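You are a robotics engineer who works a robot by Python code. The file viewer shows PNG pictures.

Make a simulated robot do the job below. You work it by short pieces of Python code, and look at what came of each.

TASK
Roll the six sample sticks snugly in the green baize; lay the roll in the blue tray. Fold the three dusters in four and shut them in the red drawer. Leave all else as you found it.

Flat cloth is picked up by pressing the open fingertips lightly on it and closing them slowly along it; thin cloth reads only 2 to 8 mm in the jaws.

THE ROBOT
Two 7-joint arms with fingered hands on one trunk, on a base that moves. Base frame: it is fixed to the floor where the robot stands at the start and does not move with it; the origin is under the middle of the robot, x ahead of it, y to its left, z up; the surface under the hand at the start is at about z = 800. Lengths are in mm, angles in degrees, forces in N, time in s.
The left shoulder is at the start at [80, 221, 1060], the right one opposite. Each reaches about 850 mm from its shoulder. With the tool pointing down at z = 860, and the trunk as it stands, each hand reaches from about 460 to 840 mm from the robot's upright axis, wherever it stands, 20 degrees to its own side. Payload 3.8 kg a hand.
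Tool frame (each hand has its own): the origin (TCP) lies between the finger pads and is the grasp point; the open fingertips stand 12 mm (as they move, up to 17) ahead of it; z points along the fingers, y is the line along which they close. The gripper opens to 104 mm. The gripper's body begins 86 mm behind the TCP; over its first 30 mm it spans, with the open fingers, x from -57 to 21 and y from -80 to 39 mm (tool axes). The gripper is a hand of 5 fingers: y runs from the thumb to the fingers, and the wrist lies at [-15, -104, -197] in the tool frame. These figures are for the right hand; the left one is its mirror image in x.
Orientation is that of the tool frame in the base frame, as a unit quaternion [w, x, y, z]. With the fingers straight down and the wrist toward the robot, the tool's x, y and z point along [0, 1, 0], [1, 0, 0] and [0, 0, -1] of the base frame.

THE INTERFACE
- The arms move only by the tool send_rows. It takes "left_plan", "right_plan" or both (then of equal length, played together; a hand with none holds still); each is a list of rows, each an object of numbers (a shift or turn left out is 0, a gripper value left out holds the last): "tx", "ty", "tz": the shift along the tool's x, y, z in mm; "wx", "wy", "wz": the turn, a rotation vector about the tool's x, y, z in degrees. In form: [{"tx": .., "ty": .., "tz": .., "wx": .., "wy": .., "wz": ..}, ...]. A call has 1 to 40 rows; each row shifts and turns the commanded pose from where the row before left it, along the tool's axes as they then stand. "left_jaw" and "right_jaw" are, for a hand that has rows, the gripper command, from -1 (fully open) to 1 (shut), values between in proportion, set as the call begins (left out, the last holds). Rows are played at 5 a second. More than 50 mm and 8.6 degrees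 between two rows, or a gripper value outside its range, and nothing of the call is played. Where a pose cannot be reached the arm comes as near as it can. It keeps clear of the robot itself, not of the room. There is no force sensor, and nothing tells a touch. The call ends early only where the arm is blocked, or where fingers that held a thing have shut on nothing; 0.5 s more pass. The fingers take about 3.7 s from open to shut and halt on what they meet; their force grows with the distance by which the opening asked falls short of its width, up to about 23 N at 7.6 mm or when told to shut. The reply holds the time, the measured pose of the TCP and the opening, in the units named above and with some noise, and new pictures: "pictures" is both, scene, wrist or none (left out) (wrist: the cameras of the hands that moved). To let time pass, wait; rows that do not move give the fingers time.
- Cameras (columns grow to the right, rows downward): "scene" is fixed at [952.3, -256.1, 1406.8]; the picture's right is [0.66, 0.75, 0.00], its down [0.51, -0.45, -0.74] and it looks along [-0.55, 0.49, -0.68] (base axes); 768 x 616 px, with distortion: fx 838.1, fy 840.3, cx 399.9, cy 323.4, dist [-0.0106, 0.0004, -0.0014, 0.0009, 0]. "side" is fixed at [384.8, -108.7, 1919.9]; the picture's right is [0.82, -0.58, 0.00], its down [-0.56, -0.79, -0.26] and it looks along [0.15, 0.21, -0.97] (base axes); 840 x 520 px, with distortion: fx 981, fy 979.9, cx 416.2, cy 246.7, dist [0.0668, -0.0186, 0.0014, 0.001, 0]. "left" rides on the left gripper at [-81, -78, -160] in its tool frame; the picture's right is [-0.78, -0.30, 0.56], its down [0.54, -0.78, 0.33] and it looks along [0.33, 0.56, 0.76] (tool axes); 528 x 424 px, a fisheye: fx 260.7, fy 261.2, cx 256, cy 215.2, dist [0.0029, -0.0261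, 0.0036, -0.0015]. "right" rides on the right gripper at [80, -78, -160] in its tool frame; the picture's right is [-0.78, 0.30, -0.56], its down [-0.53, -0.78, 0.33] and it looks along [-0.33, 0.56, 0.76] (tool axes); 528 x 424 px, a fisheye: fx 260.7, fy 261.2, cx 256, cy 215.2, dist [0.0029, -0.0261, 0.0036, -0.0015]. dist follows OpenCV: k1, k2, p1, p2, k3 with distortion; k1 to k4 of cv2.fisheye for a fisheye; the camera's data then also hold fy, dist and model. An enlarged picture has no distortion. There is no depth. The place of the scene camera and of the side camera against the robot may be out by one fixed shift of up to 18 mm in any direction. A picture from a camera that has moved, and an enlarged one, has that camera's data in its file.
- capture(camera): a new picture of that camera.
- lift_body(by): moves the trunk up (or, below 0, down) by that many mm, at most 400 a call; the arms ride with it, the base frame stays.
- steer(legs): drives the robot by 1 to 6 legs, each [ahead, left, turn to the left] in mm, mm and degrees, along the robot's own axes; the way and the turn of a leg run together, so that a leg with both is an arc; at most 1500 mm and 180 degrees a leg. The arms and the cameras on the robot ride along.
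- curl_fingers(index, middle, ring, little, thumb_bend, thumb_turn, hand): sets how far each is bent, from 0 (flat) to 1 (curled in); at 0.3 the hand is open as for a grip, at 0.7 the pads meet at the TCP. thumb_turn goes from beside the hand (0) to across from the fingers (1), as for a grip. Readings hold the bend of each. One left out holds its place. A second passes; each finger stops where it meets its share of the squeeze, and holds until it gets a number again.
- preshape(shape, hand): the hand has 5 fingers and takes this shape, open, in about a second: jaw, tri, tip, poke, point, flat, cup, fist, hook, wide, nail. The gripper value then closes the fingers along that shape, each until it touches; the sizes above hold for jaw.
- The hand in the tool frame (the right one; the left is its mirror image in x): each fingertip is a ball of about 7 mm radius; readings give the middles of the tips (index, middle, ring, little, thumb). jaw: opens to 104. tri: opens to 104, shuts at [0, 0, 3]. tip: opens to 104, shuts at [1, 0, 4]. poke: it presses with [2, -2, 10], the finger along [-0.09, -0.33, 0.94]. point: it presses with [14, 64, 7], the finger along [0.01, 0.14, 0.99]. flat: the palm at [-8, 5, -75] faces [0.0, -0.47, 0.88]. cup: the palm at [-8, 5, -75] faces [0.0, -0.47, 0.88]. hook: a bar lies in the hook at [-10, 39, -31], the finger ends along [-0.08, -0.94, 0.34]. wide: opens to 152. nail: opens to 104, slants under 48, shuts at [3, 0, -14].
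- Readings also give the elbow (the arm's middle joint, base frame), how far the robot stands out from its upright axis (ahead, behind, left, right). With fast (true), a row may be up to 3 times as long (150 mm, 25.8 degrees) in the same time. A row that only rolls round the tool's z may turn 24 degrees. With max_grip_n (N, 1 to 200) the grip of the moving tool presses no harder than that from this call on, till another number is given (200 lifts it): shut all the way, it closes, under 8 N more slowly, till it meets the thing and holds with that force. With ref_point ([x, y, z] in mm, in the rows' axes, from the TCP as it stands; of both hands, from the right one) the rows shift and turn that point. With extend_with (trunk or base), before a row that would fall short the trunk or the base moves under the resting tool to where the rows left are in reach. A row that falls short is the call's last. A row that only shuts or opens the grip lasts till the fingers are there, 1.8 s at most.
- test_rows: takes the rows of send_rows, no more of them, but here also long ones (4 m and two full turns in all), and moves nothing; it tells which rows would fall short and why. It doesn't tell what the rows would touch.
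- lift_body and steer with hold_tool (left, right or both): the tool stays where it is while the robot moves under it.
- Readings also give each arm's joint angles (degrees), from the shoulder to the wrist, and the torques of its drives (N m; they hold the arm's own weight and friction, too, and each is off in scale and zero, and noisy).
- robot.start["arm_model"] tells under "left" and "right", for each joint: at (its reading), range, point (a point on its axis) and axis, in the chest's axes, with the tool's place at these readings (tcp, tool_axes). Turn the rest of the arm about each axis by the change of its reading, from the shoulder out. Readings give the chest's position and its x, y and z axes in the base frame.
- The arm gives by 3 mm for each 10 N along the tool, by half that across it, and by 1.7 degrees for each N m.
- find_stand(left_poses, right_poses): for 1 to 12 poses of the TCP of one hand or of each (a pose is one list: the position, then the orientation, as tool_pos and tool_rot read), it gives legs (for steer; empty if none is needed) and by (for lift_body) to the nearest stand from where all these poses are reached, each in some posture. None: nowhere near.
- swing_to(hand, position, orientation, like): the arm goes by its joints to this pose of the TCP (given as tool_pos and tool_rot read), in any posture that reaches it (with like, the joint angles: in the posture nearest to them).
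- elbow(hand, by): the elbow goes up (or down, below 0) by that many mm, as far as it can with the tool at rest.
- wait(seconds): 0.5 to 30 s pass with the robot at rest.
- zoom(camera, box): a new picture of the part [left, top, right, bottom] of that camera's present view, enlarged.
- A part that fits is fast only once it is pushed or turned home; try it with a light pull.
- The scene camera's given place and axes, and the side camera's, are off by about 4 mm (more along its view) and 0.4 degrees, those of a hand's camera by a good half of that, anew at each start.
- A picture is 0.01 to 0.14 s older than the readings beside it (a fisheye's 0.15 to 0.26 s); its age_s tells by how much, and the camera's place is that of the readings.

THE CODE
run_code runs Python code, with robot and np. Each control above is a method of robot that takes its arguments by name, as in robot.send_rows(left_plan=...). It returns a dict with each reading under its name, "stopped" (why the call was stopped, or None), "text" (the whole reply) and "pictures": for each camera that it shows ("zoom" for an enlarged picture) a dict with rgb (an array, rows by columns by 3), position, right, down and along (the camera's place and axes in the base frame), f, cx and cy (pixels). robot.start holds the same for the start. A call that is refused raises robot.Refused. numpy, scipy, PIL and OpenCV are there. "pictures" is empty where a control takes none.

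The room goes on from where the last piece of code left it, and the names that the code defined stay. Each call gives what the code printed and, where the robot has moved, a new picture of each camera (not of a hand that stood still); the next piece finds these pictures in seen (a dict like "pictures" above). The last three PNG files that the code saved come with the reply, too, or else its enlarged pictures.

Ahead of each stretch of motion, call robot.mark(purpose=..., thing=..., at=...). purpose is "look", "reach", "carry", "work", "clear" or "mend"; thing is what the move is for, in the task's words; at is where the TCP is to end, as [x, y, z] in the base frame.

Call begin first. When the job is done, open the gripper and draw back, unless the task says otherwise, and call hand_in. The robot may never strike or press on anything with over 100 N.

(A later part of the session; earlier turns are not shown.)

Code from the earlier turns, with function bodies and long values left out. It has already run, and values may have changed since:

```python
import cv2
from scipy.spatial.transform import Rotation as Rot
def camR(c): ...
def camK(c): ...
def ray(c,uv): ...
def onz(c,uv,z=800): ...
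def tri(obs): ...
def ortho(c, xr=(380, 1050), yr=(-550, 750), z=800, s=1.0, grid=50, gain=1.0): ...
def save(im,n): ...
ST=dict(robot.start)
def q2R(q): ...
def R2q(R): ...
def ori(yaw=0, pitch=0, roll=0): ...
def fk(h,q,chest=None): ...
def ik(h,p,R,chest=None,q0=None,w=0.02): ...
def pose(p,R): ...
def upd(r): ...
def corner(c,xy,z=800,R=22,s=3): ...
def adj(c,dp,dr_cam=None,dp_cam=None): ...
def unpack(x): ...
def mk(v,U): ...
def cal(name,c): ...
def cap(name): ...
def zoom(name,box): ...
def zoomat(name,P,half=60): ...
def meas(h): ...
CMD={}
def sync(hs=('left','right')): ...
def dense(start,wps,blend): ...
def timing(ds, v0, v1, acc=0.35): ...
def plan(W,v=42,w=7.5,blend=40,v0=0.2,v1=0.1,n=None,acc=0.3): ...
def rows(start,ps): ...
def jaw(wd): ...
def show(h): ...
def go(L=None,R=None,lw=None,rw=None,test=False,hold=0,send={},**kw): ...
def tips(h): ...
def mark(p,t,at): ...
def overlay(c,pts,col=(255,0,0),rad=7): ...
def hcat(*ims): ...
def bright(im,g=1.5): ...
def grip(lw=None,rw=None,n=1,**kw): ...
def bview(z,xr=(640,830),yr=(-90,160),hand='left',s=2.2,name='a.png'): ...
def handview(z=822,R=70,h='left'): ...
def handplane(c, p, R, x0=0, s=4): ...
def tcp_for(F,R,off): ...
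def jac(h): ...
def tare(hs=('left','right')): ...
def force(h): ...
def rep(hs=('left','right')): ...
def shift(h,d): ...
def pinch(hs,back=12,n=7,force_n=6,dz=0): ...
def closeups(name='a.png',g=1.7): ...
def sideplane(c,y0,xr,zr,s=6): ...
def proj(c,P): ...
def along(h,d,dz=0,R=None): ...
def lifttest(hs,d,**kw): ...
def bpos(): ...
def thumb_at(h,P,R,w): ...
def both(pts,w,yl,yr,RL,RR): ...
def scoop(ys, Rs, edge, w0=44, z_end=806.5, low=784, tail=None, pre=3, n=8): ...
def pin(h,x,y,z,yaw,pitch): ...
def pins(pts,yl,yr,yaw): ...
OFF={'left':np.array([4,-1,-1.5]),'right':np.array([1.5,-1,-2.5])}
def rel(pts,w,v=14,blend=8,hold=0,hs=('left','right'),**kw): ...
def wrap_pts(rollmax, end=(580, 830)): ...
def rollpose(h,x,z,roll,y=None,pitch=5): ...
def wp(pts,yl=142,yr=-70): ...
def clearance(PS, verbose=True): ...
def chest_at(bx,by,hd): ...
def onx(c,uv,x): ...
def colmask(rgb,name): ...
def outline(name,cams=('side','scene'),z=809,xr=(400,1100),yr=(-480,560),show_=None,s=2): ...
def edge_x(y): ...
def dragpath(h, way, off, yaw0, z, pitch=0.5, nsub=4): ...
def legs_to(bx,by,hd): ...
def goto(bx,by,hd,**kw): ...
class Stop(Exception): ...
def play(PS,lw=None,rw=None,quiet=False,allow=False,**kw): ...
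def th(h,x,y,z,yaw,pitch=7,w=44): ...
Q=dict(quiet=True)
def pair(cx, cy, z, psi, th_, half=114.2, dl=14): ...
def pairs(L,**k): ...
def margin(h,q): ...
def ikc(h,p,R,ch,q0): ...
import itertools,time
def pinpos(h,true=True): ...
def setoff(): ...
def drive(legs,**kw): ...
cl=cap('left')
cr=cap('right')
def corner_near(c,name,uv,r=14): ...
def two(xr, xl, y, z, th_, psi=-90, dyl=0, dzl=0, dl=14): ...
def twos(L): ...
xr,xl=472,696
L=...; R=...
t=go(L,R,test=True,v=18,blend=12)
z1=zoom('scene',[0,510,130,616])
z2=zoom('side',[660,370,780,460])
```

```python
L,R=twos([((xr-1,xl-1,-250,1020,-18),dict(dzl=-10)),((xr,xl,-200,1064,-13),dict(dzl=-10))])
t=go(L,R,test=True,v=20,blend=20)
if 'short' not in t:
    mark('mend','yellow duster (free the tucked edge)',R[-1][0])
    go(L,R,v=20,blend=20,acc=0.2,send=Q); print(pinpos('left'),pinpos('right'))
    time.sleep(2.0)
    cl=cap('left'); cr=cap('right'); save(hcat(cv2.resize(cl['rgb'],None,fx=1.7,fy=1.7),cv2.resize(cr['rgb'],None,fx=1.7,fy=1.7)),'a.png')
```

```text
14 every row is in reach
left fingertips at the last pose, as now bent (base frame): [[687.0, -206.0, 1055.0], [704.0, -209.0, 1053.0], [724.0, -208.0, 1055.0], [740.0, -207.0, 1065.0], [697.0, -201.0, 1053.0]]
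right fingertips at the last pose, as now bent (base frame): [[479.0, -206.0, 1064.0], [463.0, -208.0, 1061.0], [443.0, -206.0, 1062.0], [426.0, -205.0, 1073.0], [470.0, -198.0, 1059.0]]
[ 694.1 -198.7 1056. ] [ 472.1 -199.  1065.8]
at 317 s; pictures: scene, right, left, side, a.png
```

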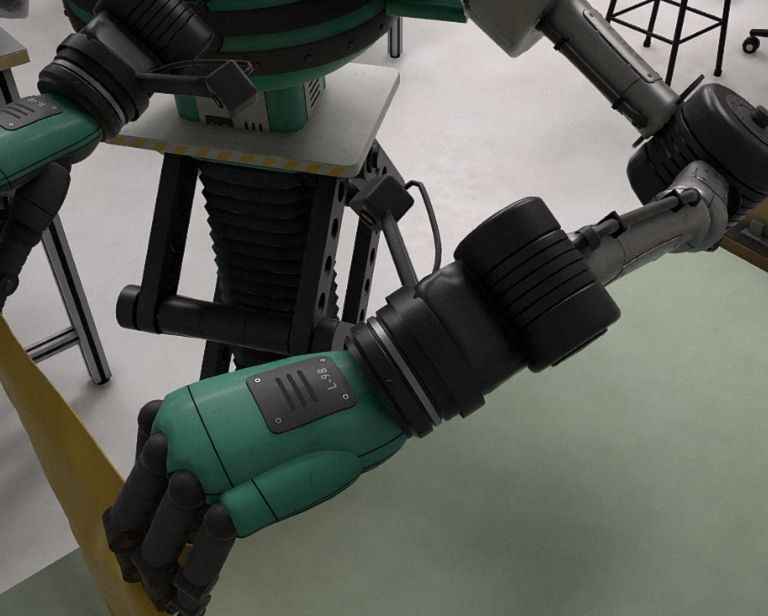

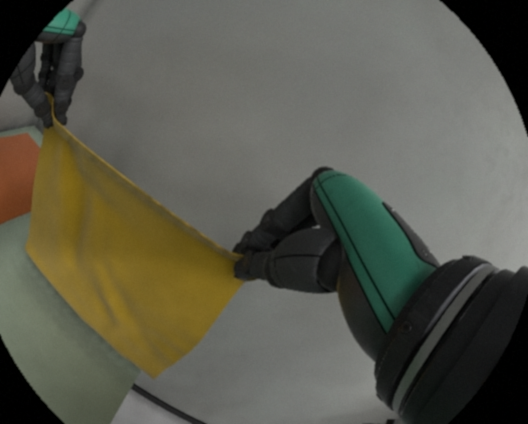

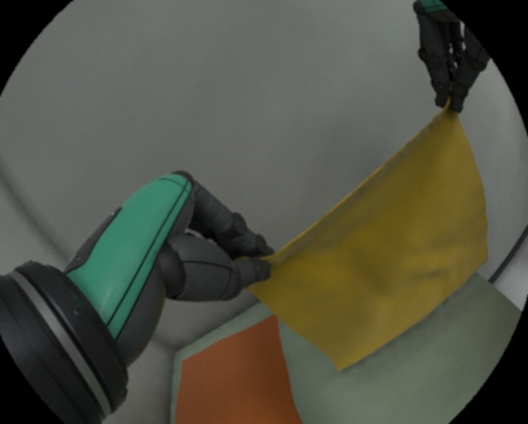

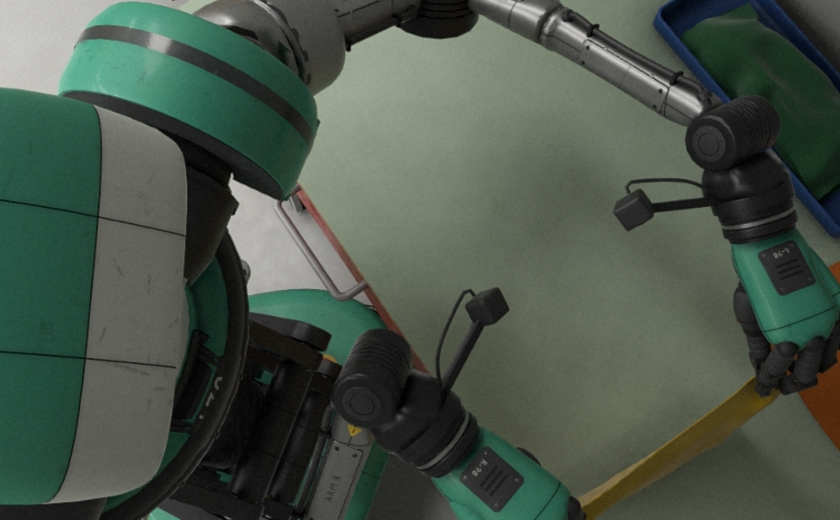

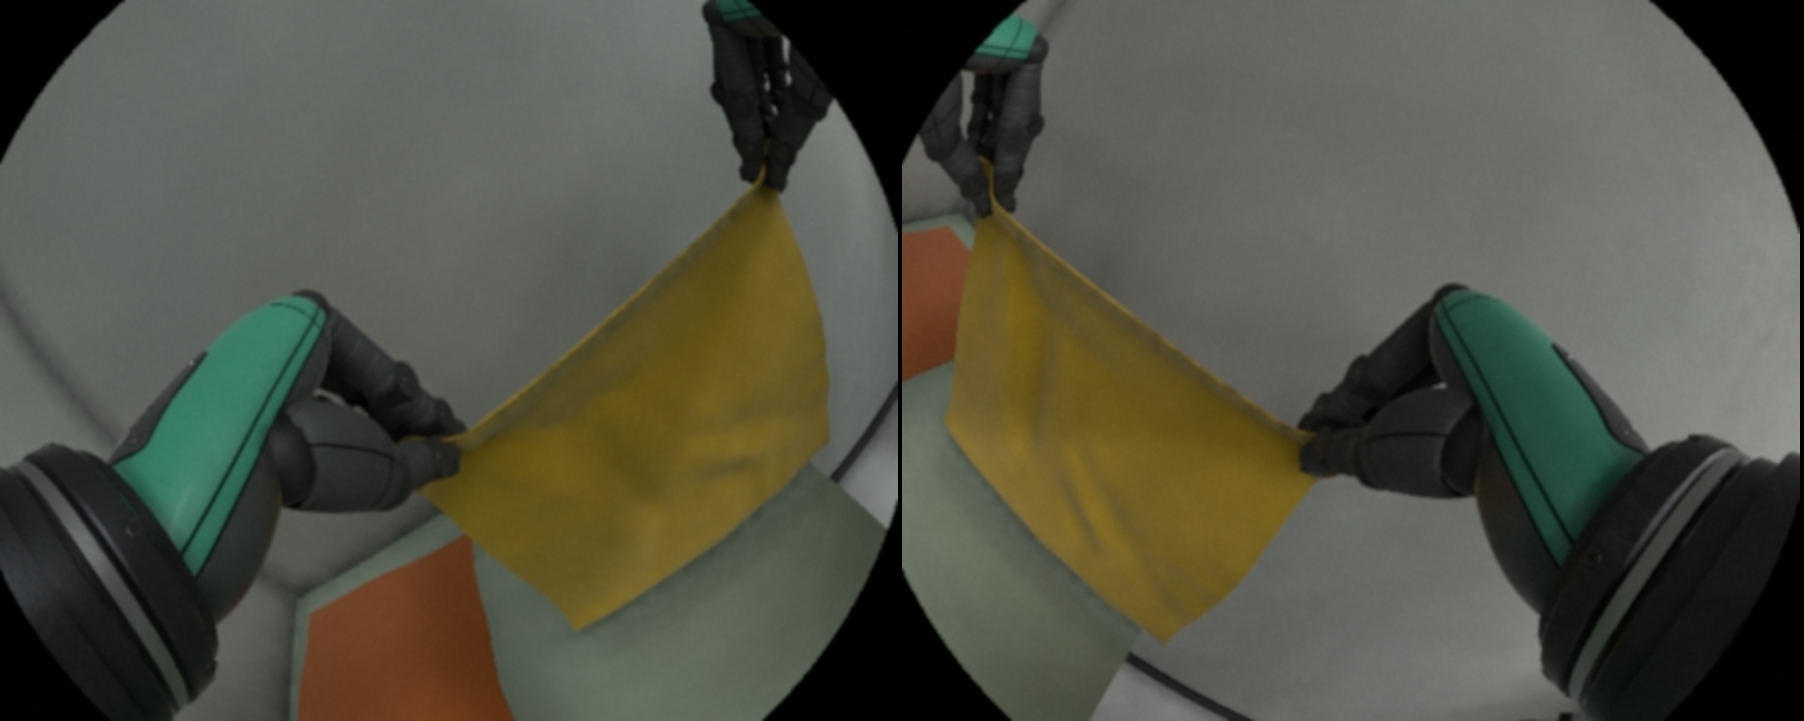

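```python
def T(l,r,s=1.7,off=902): return tri([(cl,(l[0]/s,l[1]/s)),(cr,((r[0]-off)/s,r[1]/s))])
print(T((578,631),(945,422)),T((829,443),(1168,643)))
print([onz(cl,np.array(uv)/1.7,807) for uv in[(808,465),(885,525)]],[onz(cr,np.array(uv)/1.7,807) for uv in[(1140-902,632),(1093-902,718)]])
```

```text
(array([ 721.8, -217.4,  831.1]), [0.2, 0.2]) (array([ 452.4, -207.3,  810.1]), [0.3, 0.3])
[array([ 481.3, -210.6,  807. ]), array([ 478., -107.,  807.])] [array([ 476.8, -203.2,  807. ]), array([ 476.2, -108.8,  807. ])]
at 317 s; pictures: none, as the robot has not moved
```

```python
xr,xl=474,698
L,R=twos([((xr,xl,-238,1055,-14),dict(dzl=-11)),((xr,xl,-278,1027,-18),dict(dzl=-11)),((xr-2,xl-2,-372,930,-28),dict(dzl=-11))])
t=go(L,R,test=True,v=16,blend=15)
if 'short' not in t:
    mark('work','yellow duster (first fold)',R[-1][0])
    go(L,R,v=16,blend=15,send=Q); print(pinpos('left'),pinpos('right'))
    k=dict(xr=(420,780),yr=(-440,-170),z=809,s=2,gain=1.5,grid=20)
    save(hcat(ortho(cap('left'),**k),ortho(cap('right'),**k),ortho(cap('side'),**k),ortho(cap('scene'),**k)),'a.png')
```

```text
17 every row is in reach
left fingertips at the last pose, as now bent (base frame): [[688.0, -379.0, 920.0], [704.0, -381.0, 917.0], [724.0, -381.0, 919.0], [740.0, -382.0, 929.0], [697.0, -373.0, 918.0]]
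right fingertips at the last pose, as now bent (base frame): [[479.0, -378.0, 929.0], [463.0, -379.0, 925.0], [443.0, -378.0, 926.0], [427.0, -380.0, 937.0], [470.0, -369.0, 926.0]]
[ 694.3 -370.9  922.2] [ 473.9 -370.8  931.5]
at 320 s; pictures: scene, right, left, side
```

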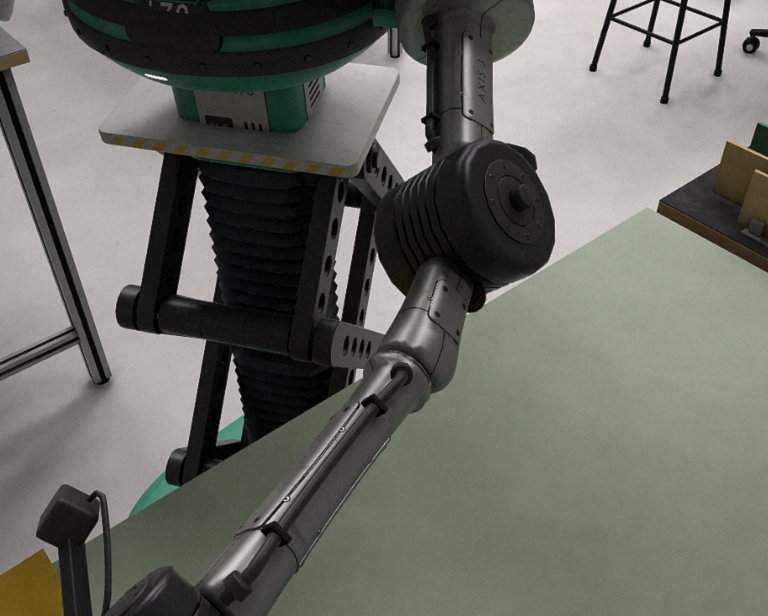

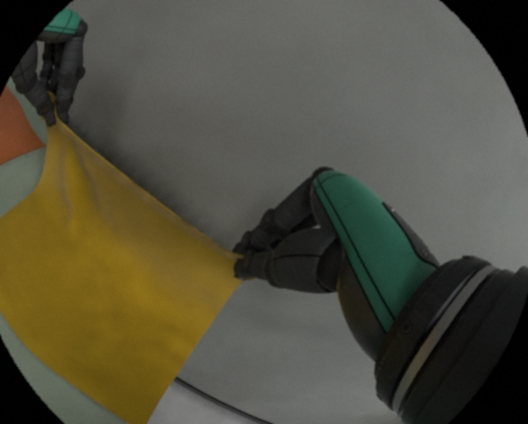

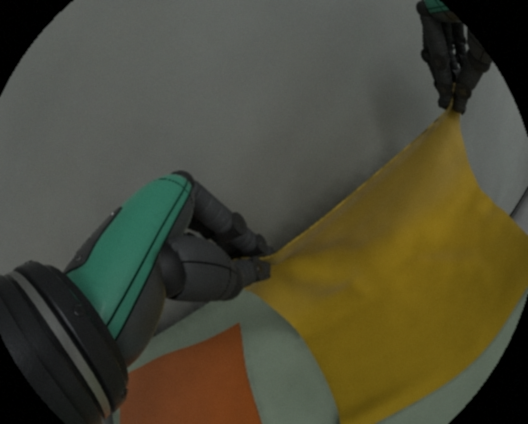

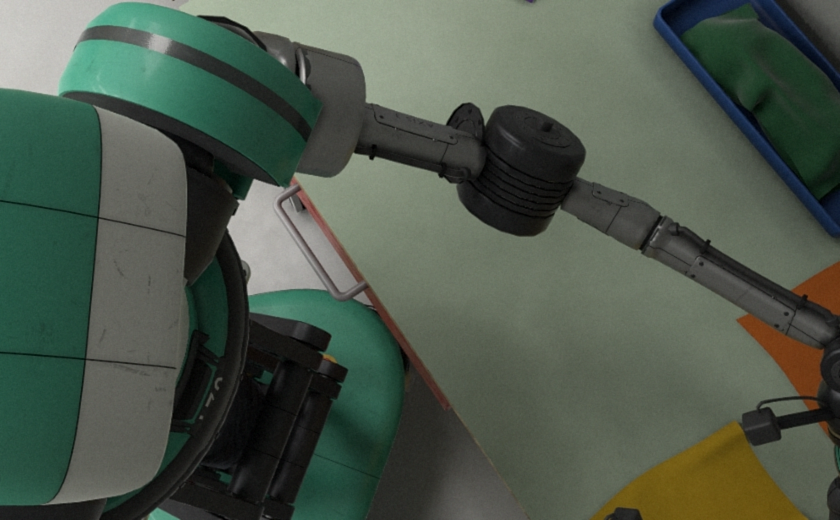

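```python
k=dict(xr=(420,780),yr=(-420,-190),z=809,s=2,gain=1.5,grid=20)
save(hcat(ortho(cap('left'),**k),ortho(cap('right'),**k),ortho(cap('side'),**k),ortho(cap('scene'),**k)),'a.png')
```

```text
at 320 s; pictures: a.png
```

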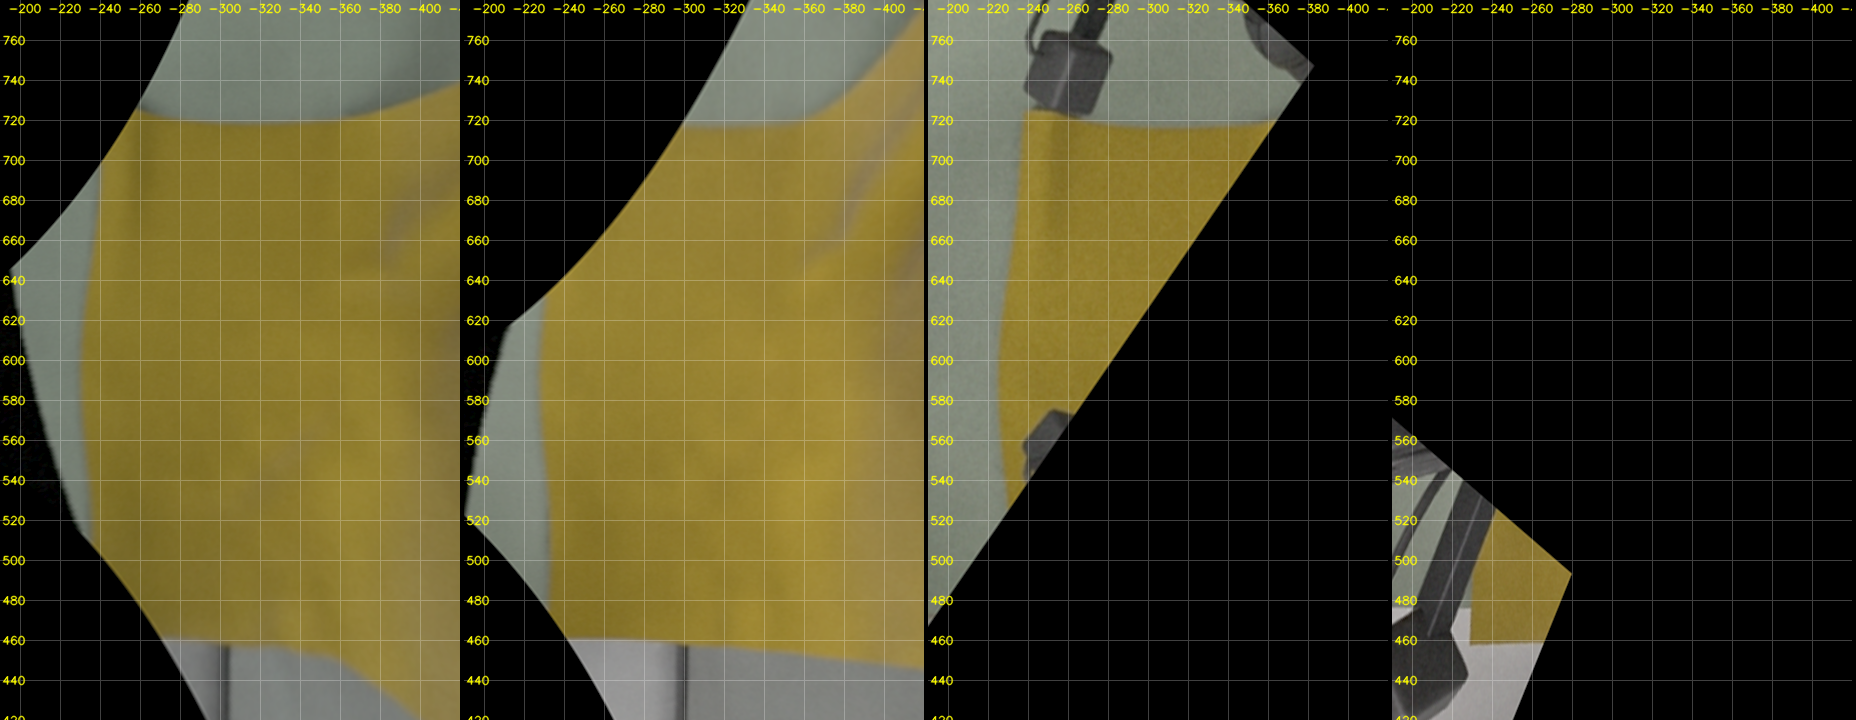

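```python
L,R=twos([((xr,xl-1,-332,908,-22),dict(dzl=-8,dyl=-5)),((xr+1,xl-1,-275,852,-12),dict(dzl=-3,dyl=-12)),((xr+1,xl-1,-251,825,-8),dict(dzl=0,dyl=-14))])
t=go(L,R,test=True,v=15,blend=20)
if 'short' not in t:
    go(L,R,v=15,blend=20,send=Q); print(pinpos('left'),pinpos('right'),[(meas(h)[0]-CMD[h][0]) for h in CMD])
    save(hcat(ortho(cap('left'),**k),ortho(cap('right'),**k),ortho(cap('side'),**k)),'a.png'); closeups('b.png')
```

```text
14 every row is in reach
left fingertips at the last pose, as now bent (base frame): [[689.0, -271.0, 827.0], [706.0, -274.0, 825.0], [725.0, -273.0, 827.0], [742.0, -271.0, 837.0], [698.0, -267.0, 824.0]]
right fingertips at the last pose, as now bent (base frame): [[482.0, -257.0, 825.0], [467.0, -259.0, 823.0], [447.0, -257.0, 823.0], [430.0, -255.0, 834.0], [474.0, -249.0, 819.0]]
[ 697.  -263.7  827.5] [ 476.6 -250.9  827.6] [array([-0.1,  1.3,  2.5]), array([1.6, 0.1, 2.6])]
at 324 s; pictures: scene, right, left, side, a.png, b.png
```

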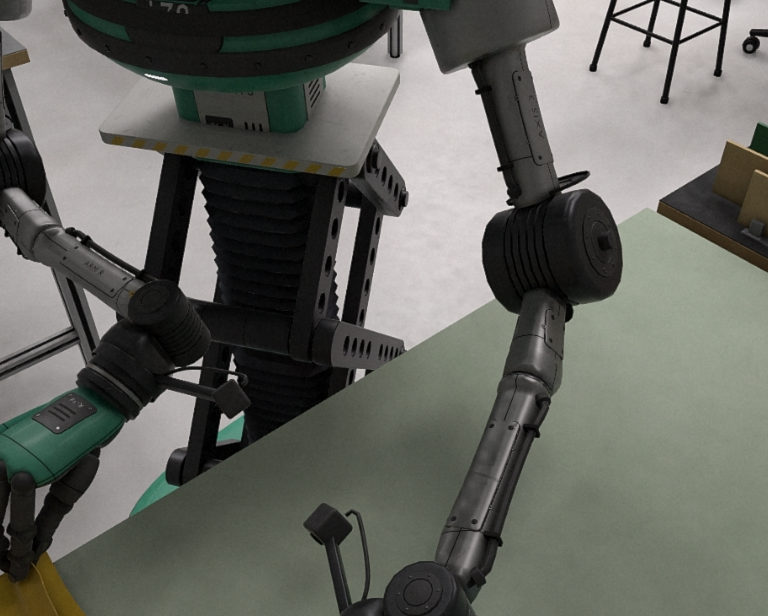

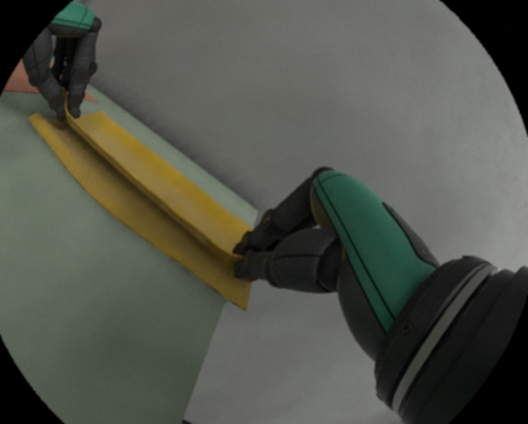

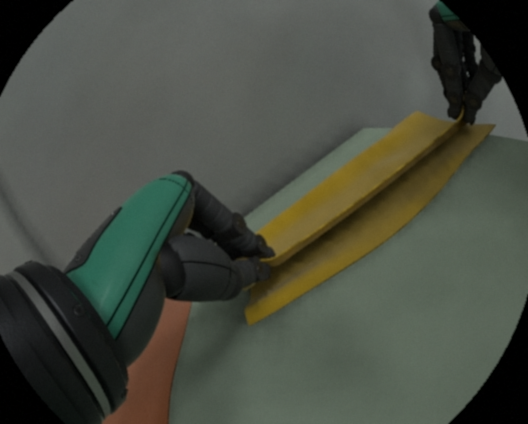

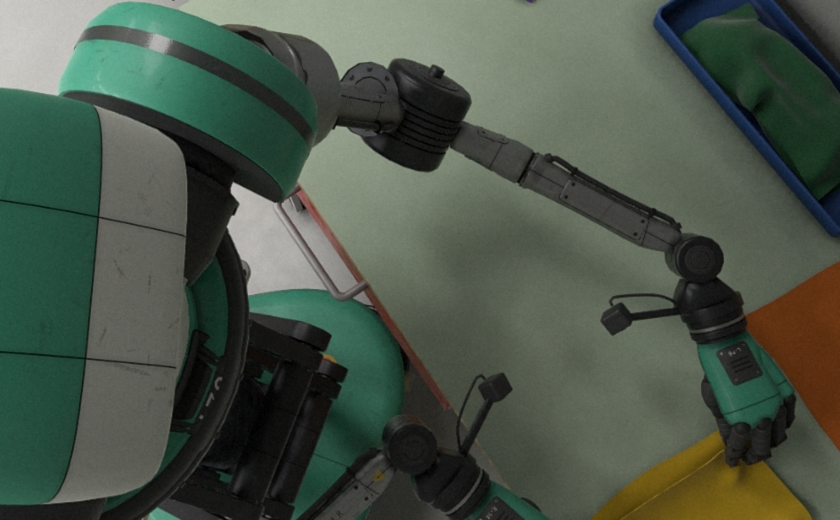

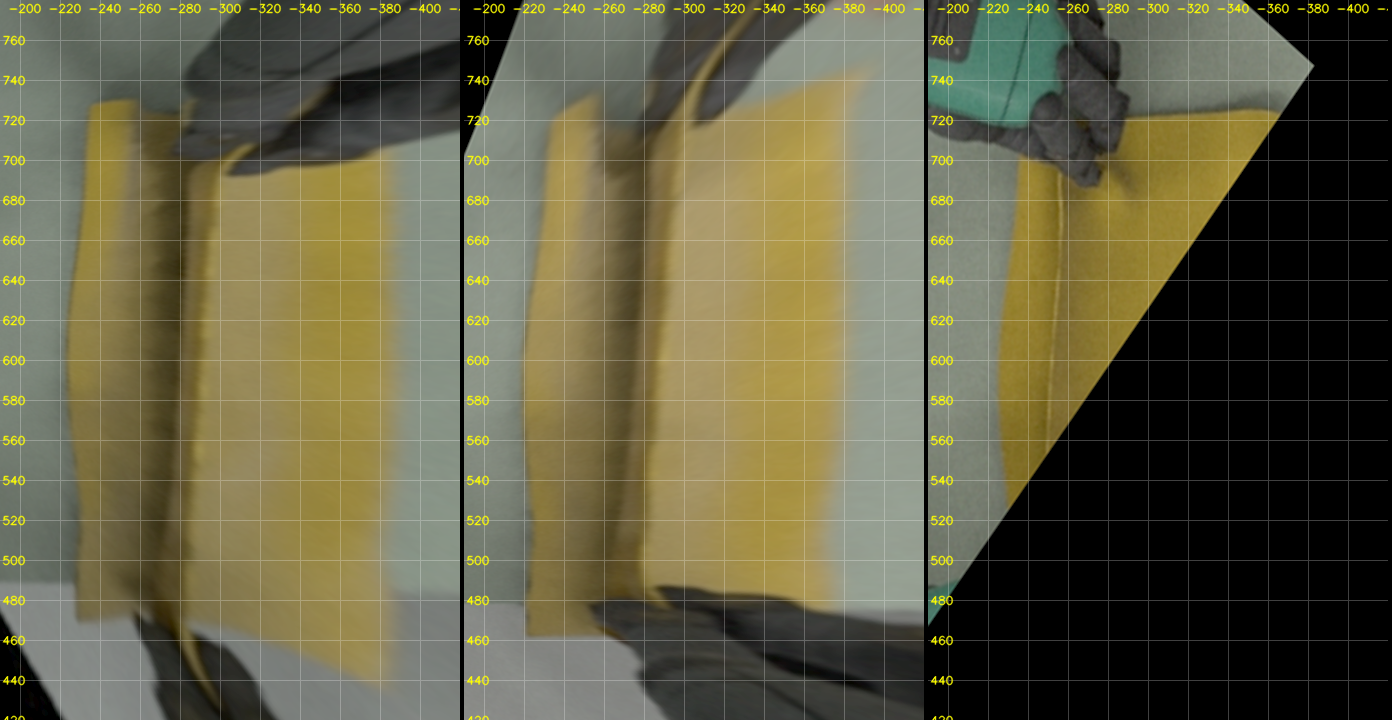

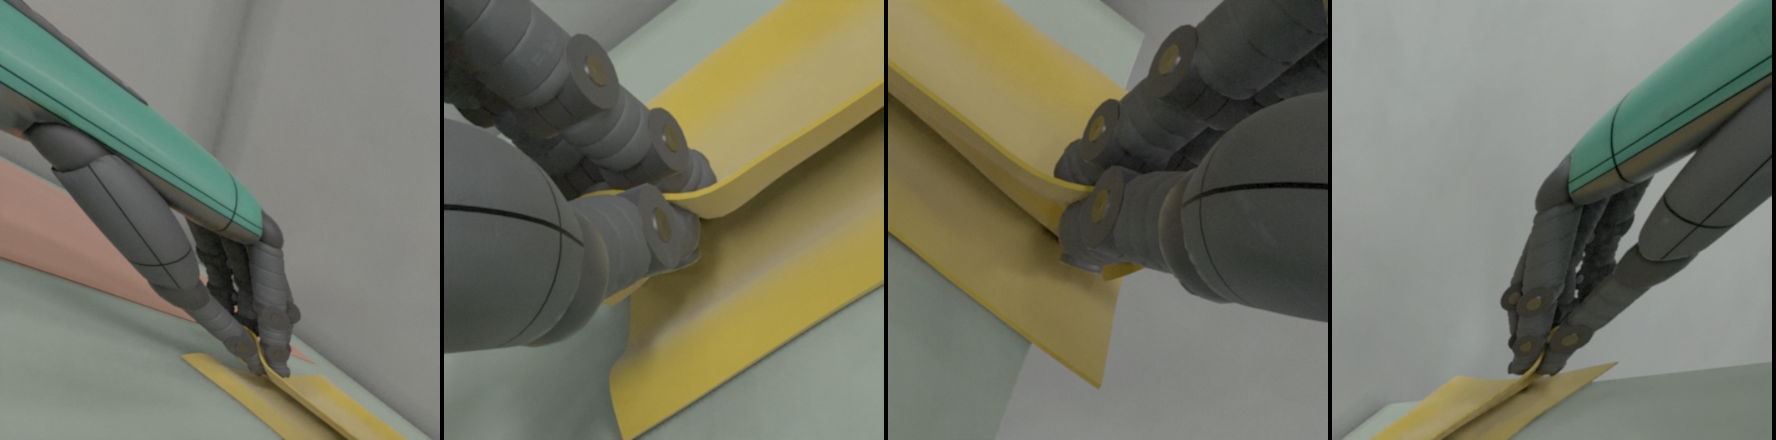

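```python
go([shift('left',(1,7,-1))],[shift('right',(0,7,-1))],v=8,send=Q)
mark('clear','yellow duster',CMD['right'][0]+[0,75,45])
W={h:[shift(h,d) for d in[(0,6,3),(0,24,8),(0,50,17),(0,75,45)]] for h in CMD}
PS=plan(W,v=14,blend=8)
for h in PS: PS[h]=[CMD[h]]+PS[h]
play(PS,44,44,quiet=True)
k=dict(xr=(420,780),yr=(-420,-190),z=811,s=2,gain=1.5,grid=20)
save(hcat(ortho(cap('left'),**k),ortho(cap('right'),**k),ortho(cap('side'),**k),ortho(cap('scene'),**k)),'a.png')
```

```text
at 329 s; pictures: scene, right, left, side, a.png
```

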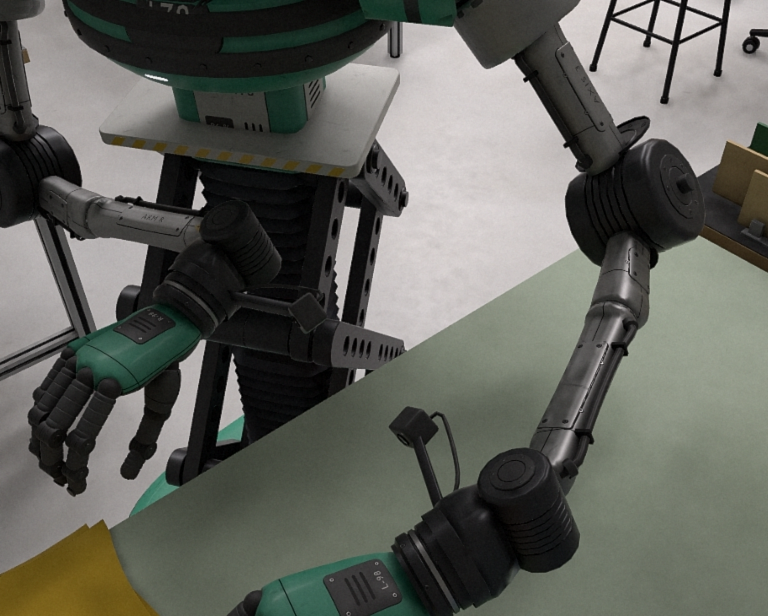

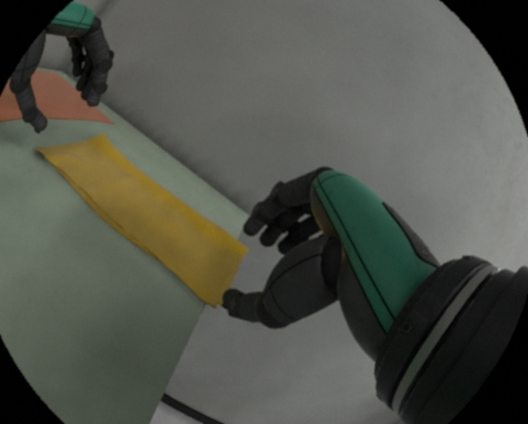

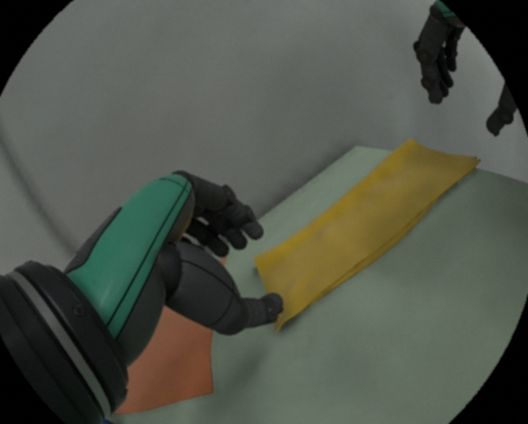

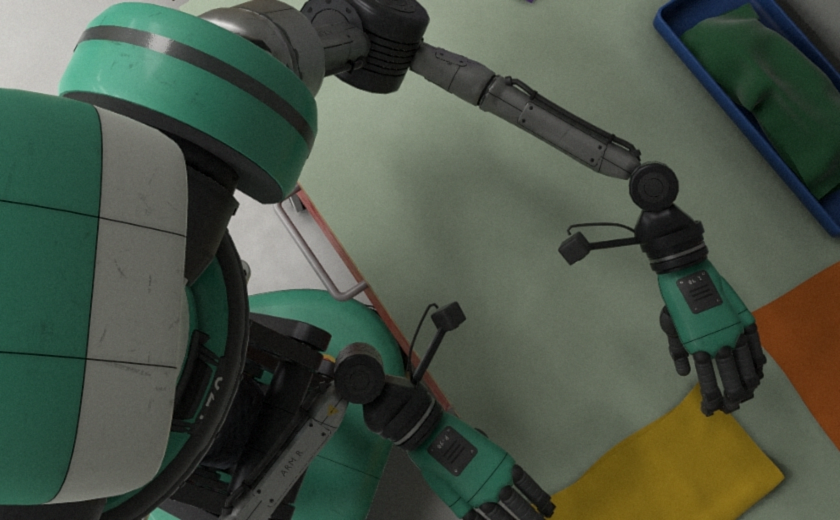

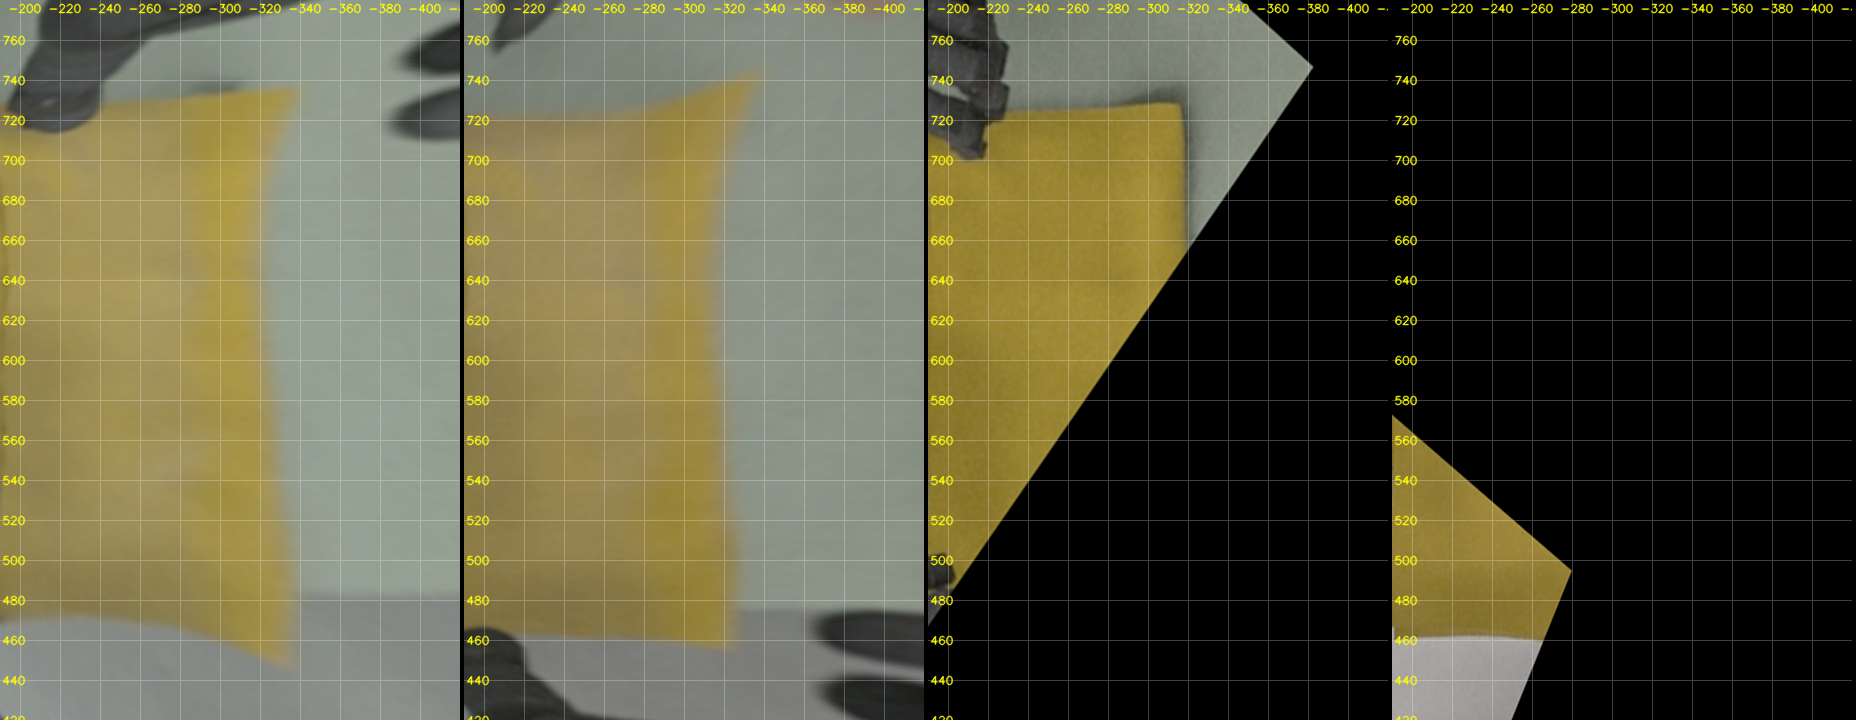

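```python
k=dict(xr=(430,760),yr=(-350,-140),z=811,s=2.2,gain=1.5,grid=20)
save(hcat(ortho(cap('left'),**k),ortho(cap('right'),**k),ortho(zoom('side',[520,340,840,520]),**k),ortho(zoom('scene',[0,470,200,616]),**k)),'a.png')
save(bright(hcat(zoom('left',[380,110,500,230])['rgb'],zoom('right',[170,210,290,330])['rgb'],zoom('right',[20,110,140,230])['rgb']),1.6),'b.png')
```

```text
at 329 s; pictures: a.png, b.png
```

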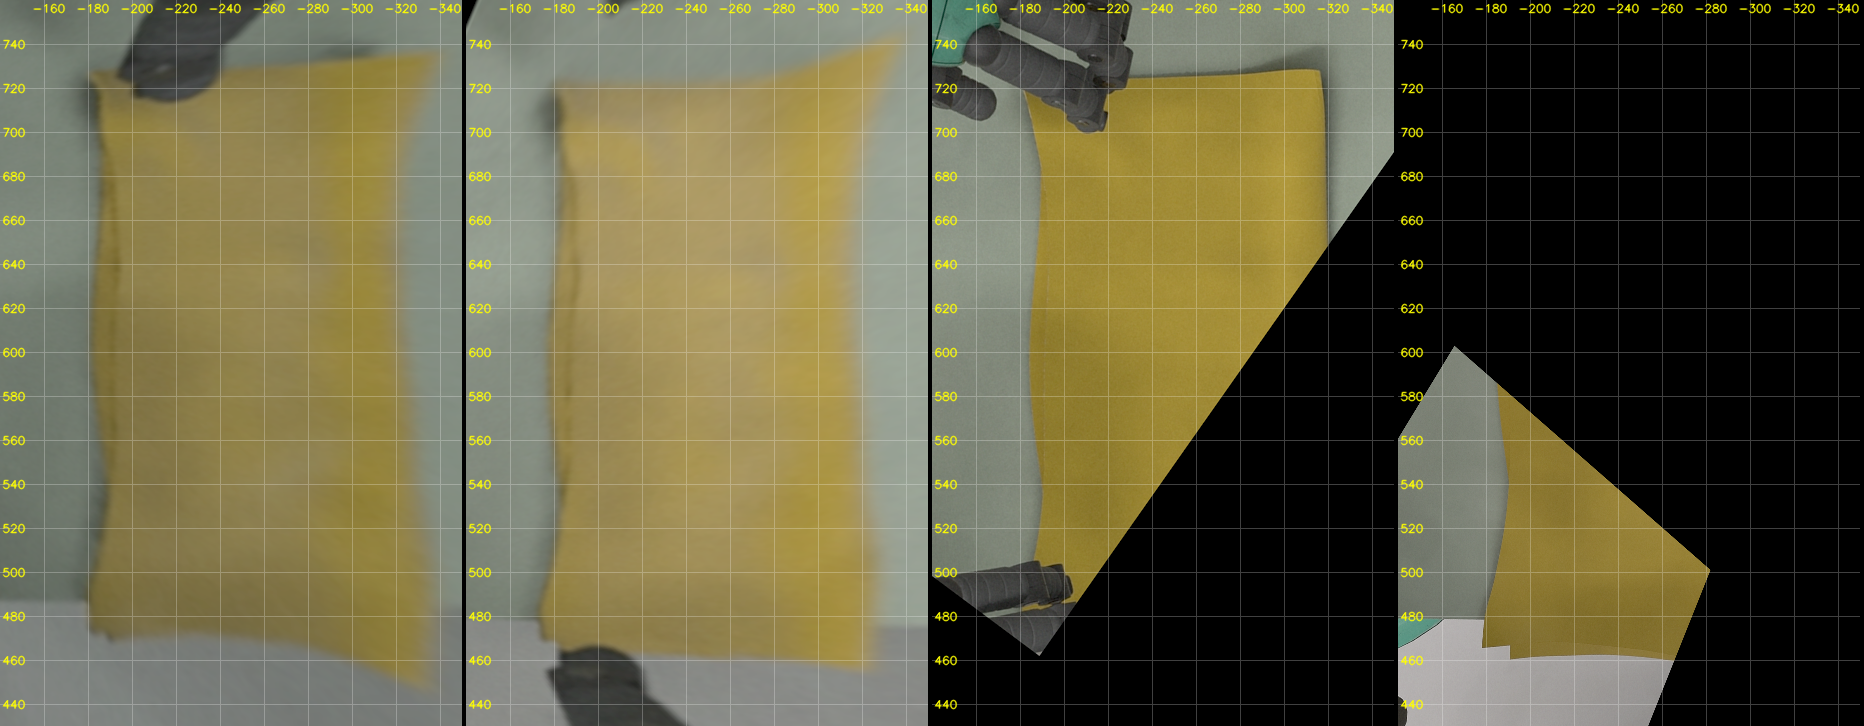

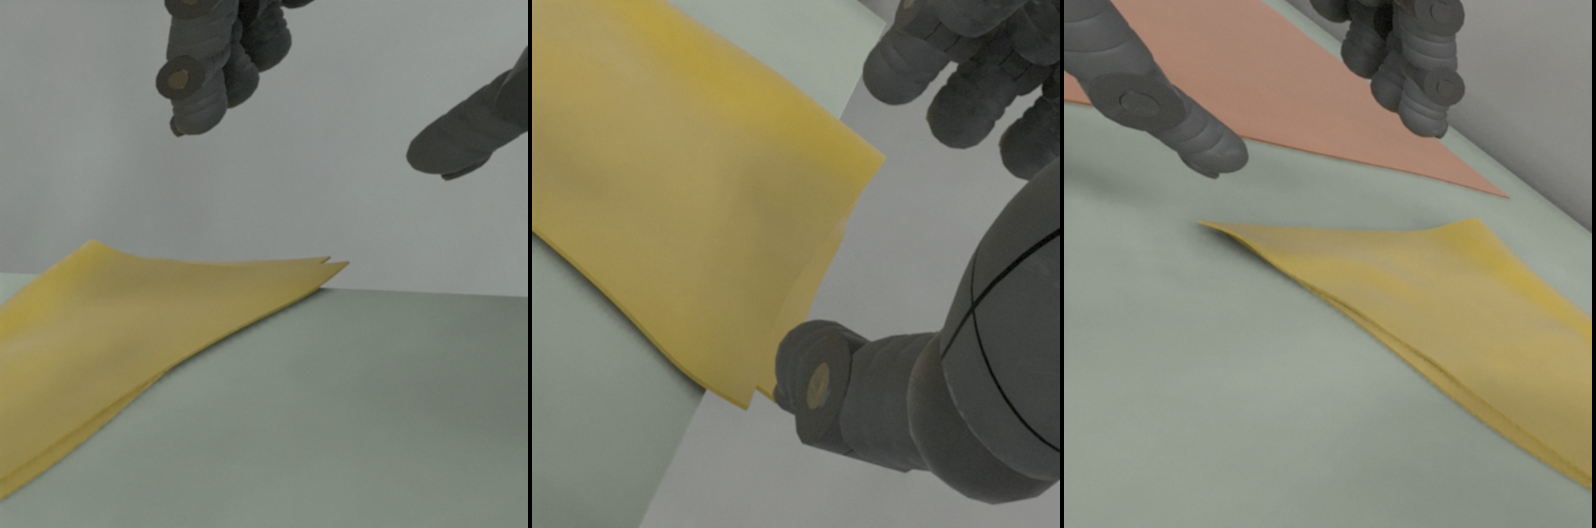

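```python
ye=-248; e=474.5
Ra=[th('right',445,-200,860,-50,40),th('right',432,-240,830,-12,45),th('right',436,ye,792,0,45),th('right',452,ye,782,0,45)]
Rf=[pin('right',470,ye-3,820,0,45),pin('right',445,ye-3,890,0,30),pin('right',420,ye-3,935,0,15),pin('right',480,ye-3,930,0,-5),pin('right',540,ye-3,880,0,-20),pin('right',573,ye-3,828,0,-30)]
t=go(None,Ra+Rf,test=True,blend=10,v=50,w=8.5)
q=ST['right_joint angles']; print(q)
for p,R in Ra+Rf:
    q,e_,el=ik('right',p,R,None,q); print(p,q,round(e_,1),el)
```

```text
21 every row is in reach
right fingertips at the last pose, as now bent (base frame): [[597.0, -246.0, 811.0], [597.0, -263.0, 811.0], [599.0, -280.0, 814.0], [607.0, -295.0, 824.0], [546.0, -253.0, 841.0]]
[14.9, 6.7, -68.2, 106.3, -62.7, -94.4, 79.5]
[ 458.3 -217.6  878.8] [ 19.3  33.  -66.  121.9 -46.8 -67.7  77.7] 0.0 [  -6.8 -143.3  954.1]
[ 450.4 -245.7  850.5] [ 25.4  53.3 -62.8 111.6 -78.7 -13.7 123.9] 0.1 [ -71.7 -194.3 1024.4]
[ 454.8 -249.8  812.5] [  66.9   50.1 -112.5   97.5 -107.   -31.3  170. ] 0.1 [  -6.5 -267.4 1094.9]
[ 470.8 -249.8  802.5] [  66.3   46.3 -112.5   93.8 -106.   -31.9  170. ] 0.0 [  11.2 -268.  1086.8]
[ 467.6 -252.8  820. ] [  68.1   48.8 -112.1   97.1 -105.5  -30.1  169.8] 0.0 [   1.3 -270.  1096.6]
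[ 443.3 -252.8  890.5] [  39.    58.1  -61.2  115.9 -114.    16.3  170. ] 0.1 [ -67.9 -227.4 1064.7]
[ 419.1 -252.8  935.9] [  25.2   44.2  -30.1  122.7 -119.8   58.4  170. ] 0.0 [ -40.  -195.3 1005.6]
[ 480.3 -252.8  931. ] [  39.8   16.1  -33.6  103.9 -137.1   90.5  170. ] 0.0 [ 112.6 -190.9  983. ]
[ 541.2 -252.8  880.8] [  52.4    1.7  -43.2   74.1 -143.3   91.9  168.6] 0.0 [ 202.2 -185.6 1020.8]
[ 574.8 -252.8  828.5] [  62.6  -12.8  -46.7   39.3 -145.7   84.4  163.1] 0.0 [ 273.3 -157.6 1070.3]
at 329 s; pictures: scene, side
```

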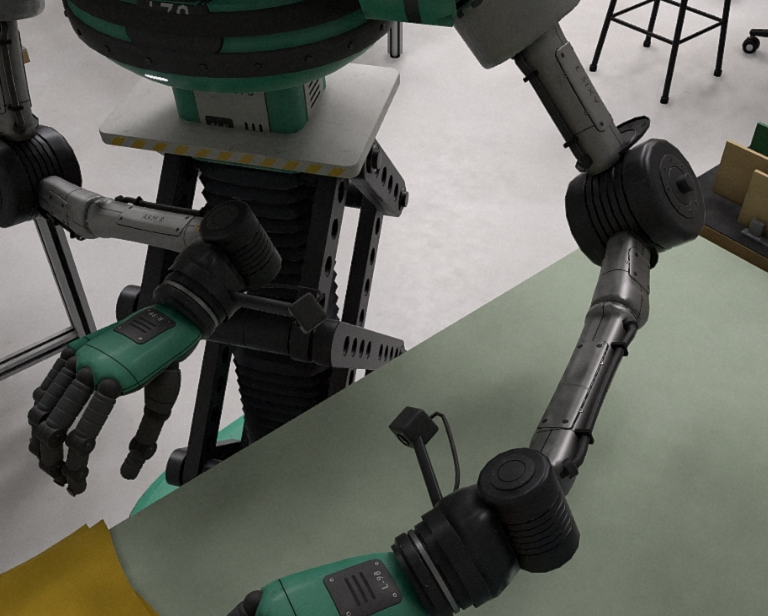

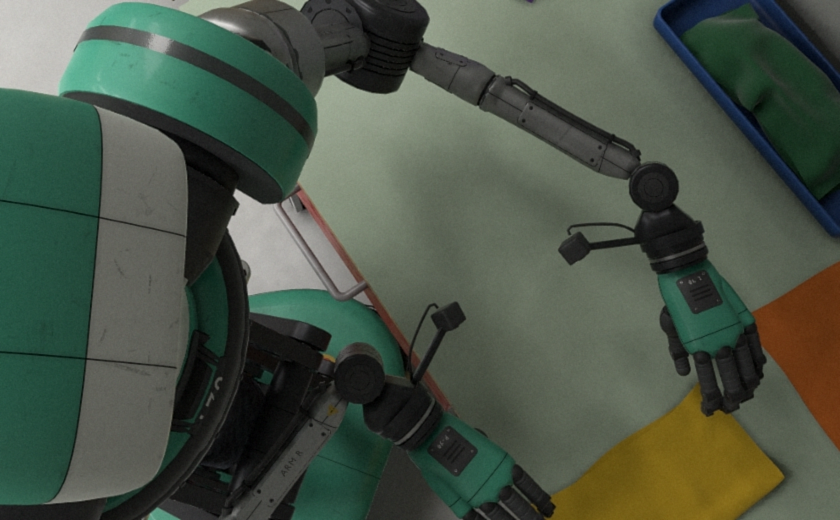

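```python
Ra=[th('right',445,-200,860,-50,40),th('right',432,-240,830,-12,45),th('right',436,ye,795,0,45),th('right',444,ye,786,0,45)]
La=[th('left',730,-185,880,-95,32),th('left',770,-220,875,-80,22),th('left',800,-255,865,-68,14),th('left',815,-275,855,-62,10)]
clearance(plan({'left':La,'right':Ra},blend=10))
t=go(La+[th('left',826,-283,811,-60,8)],Ra+[Ra[-1]],test=True,blend=10)
if 'short' not in t:
    mark('reach','yellow duster (end of the strip)',Ra[-1][0])
    go(La,Ra,v=30,blend=10,send=Q); print(tips('right')[[0,4]],ST['right_joint angles'],ST['right_elbow'])
    save(bright(hcat(zoom('right',[120,130,340,350])['rgb'],ortho(cap('left'),xr=(430,1100),yr=(-470,-120),z=809,s=1.0,grid=50)),1.5),'a.png')
```

```text
{'left': array([122., 111.,  87., 124.,  95.,  21.,  55.]), 'right': array([117., 123.,  83.,  85.,  63.,  21.,  33.]), 'between': 161}
16 every row is in reach
left fingertips at the last pose, as now bent (base frame): [[850.0, -340.0, 818.0], [865.0, -331.0, 818.0], [880.0, -323.0, 822.0], [892.0, -316.0, 834.0], [826.0, -286.0, 811.0]]
right fingertips at the last pose, as now bent (base frame): [[485.0, -244.0, 824.0], [485.0, -261.0, 824.0], [482.0, -278.0, 827.0], [475.0, -293.0, 837.0], [443.0, -250.0, 783.0]]
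[[ 485.5 -243.   824.6]
 [ 442.9 -249.1  783.6]] [4.3, 27.0, -25.3, 95.6, -70.5, 29.8, 90.8] [-24.0, -91.9, 936.9]
at 332 s; pictures: scene, right, left, side, a.png
```

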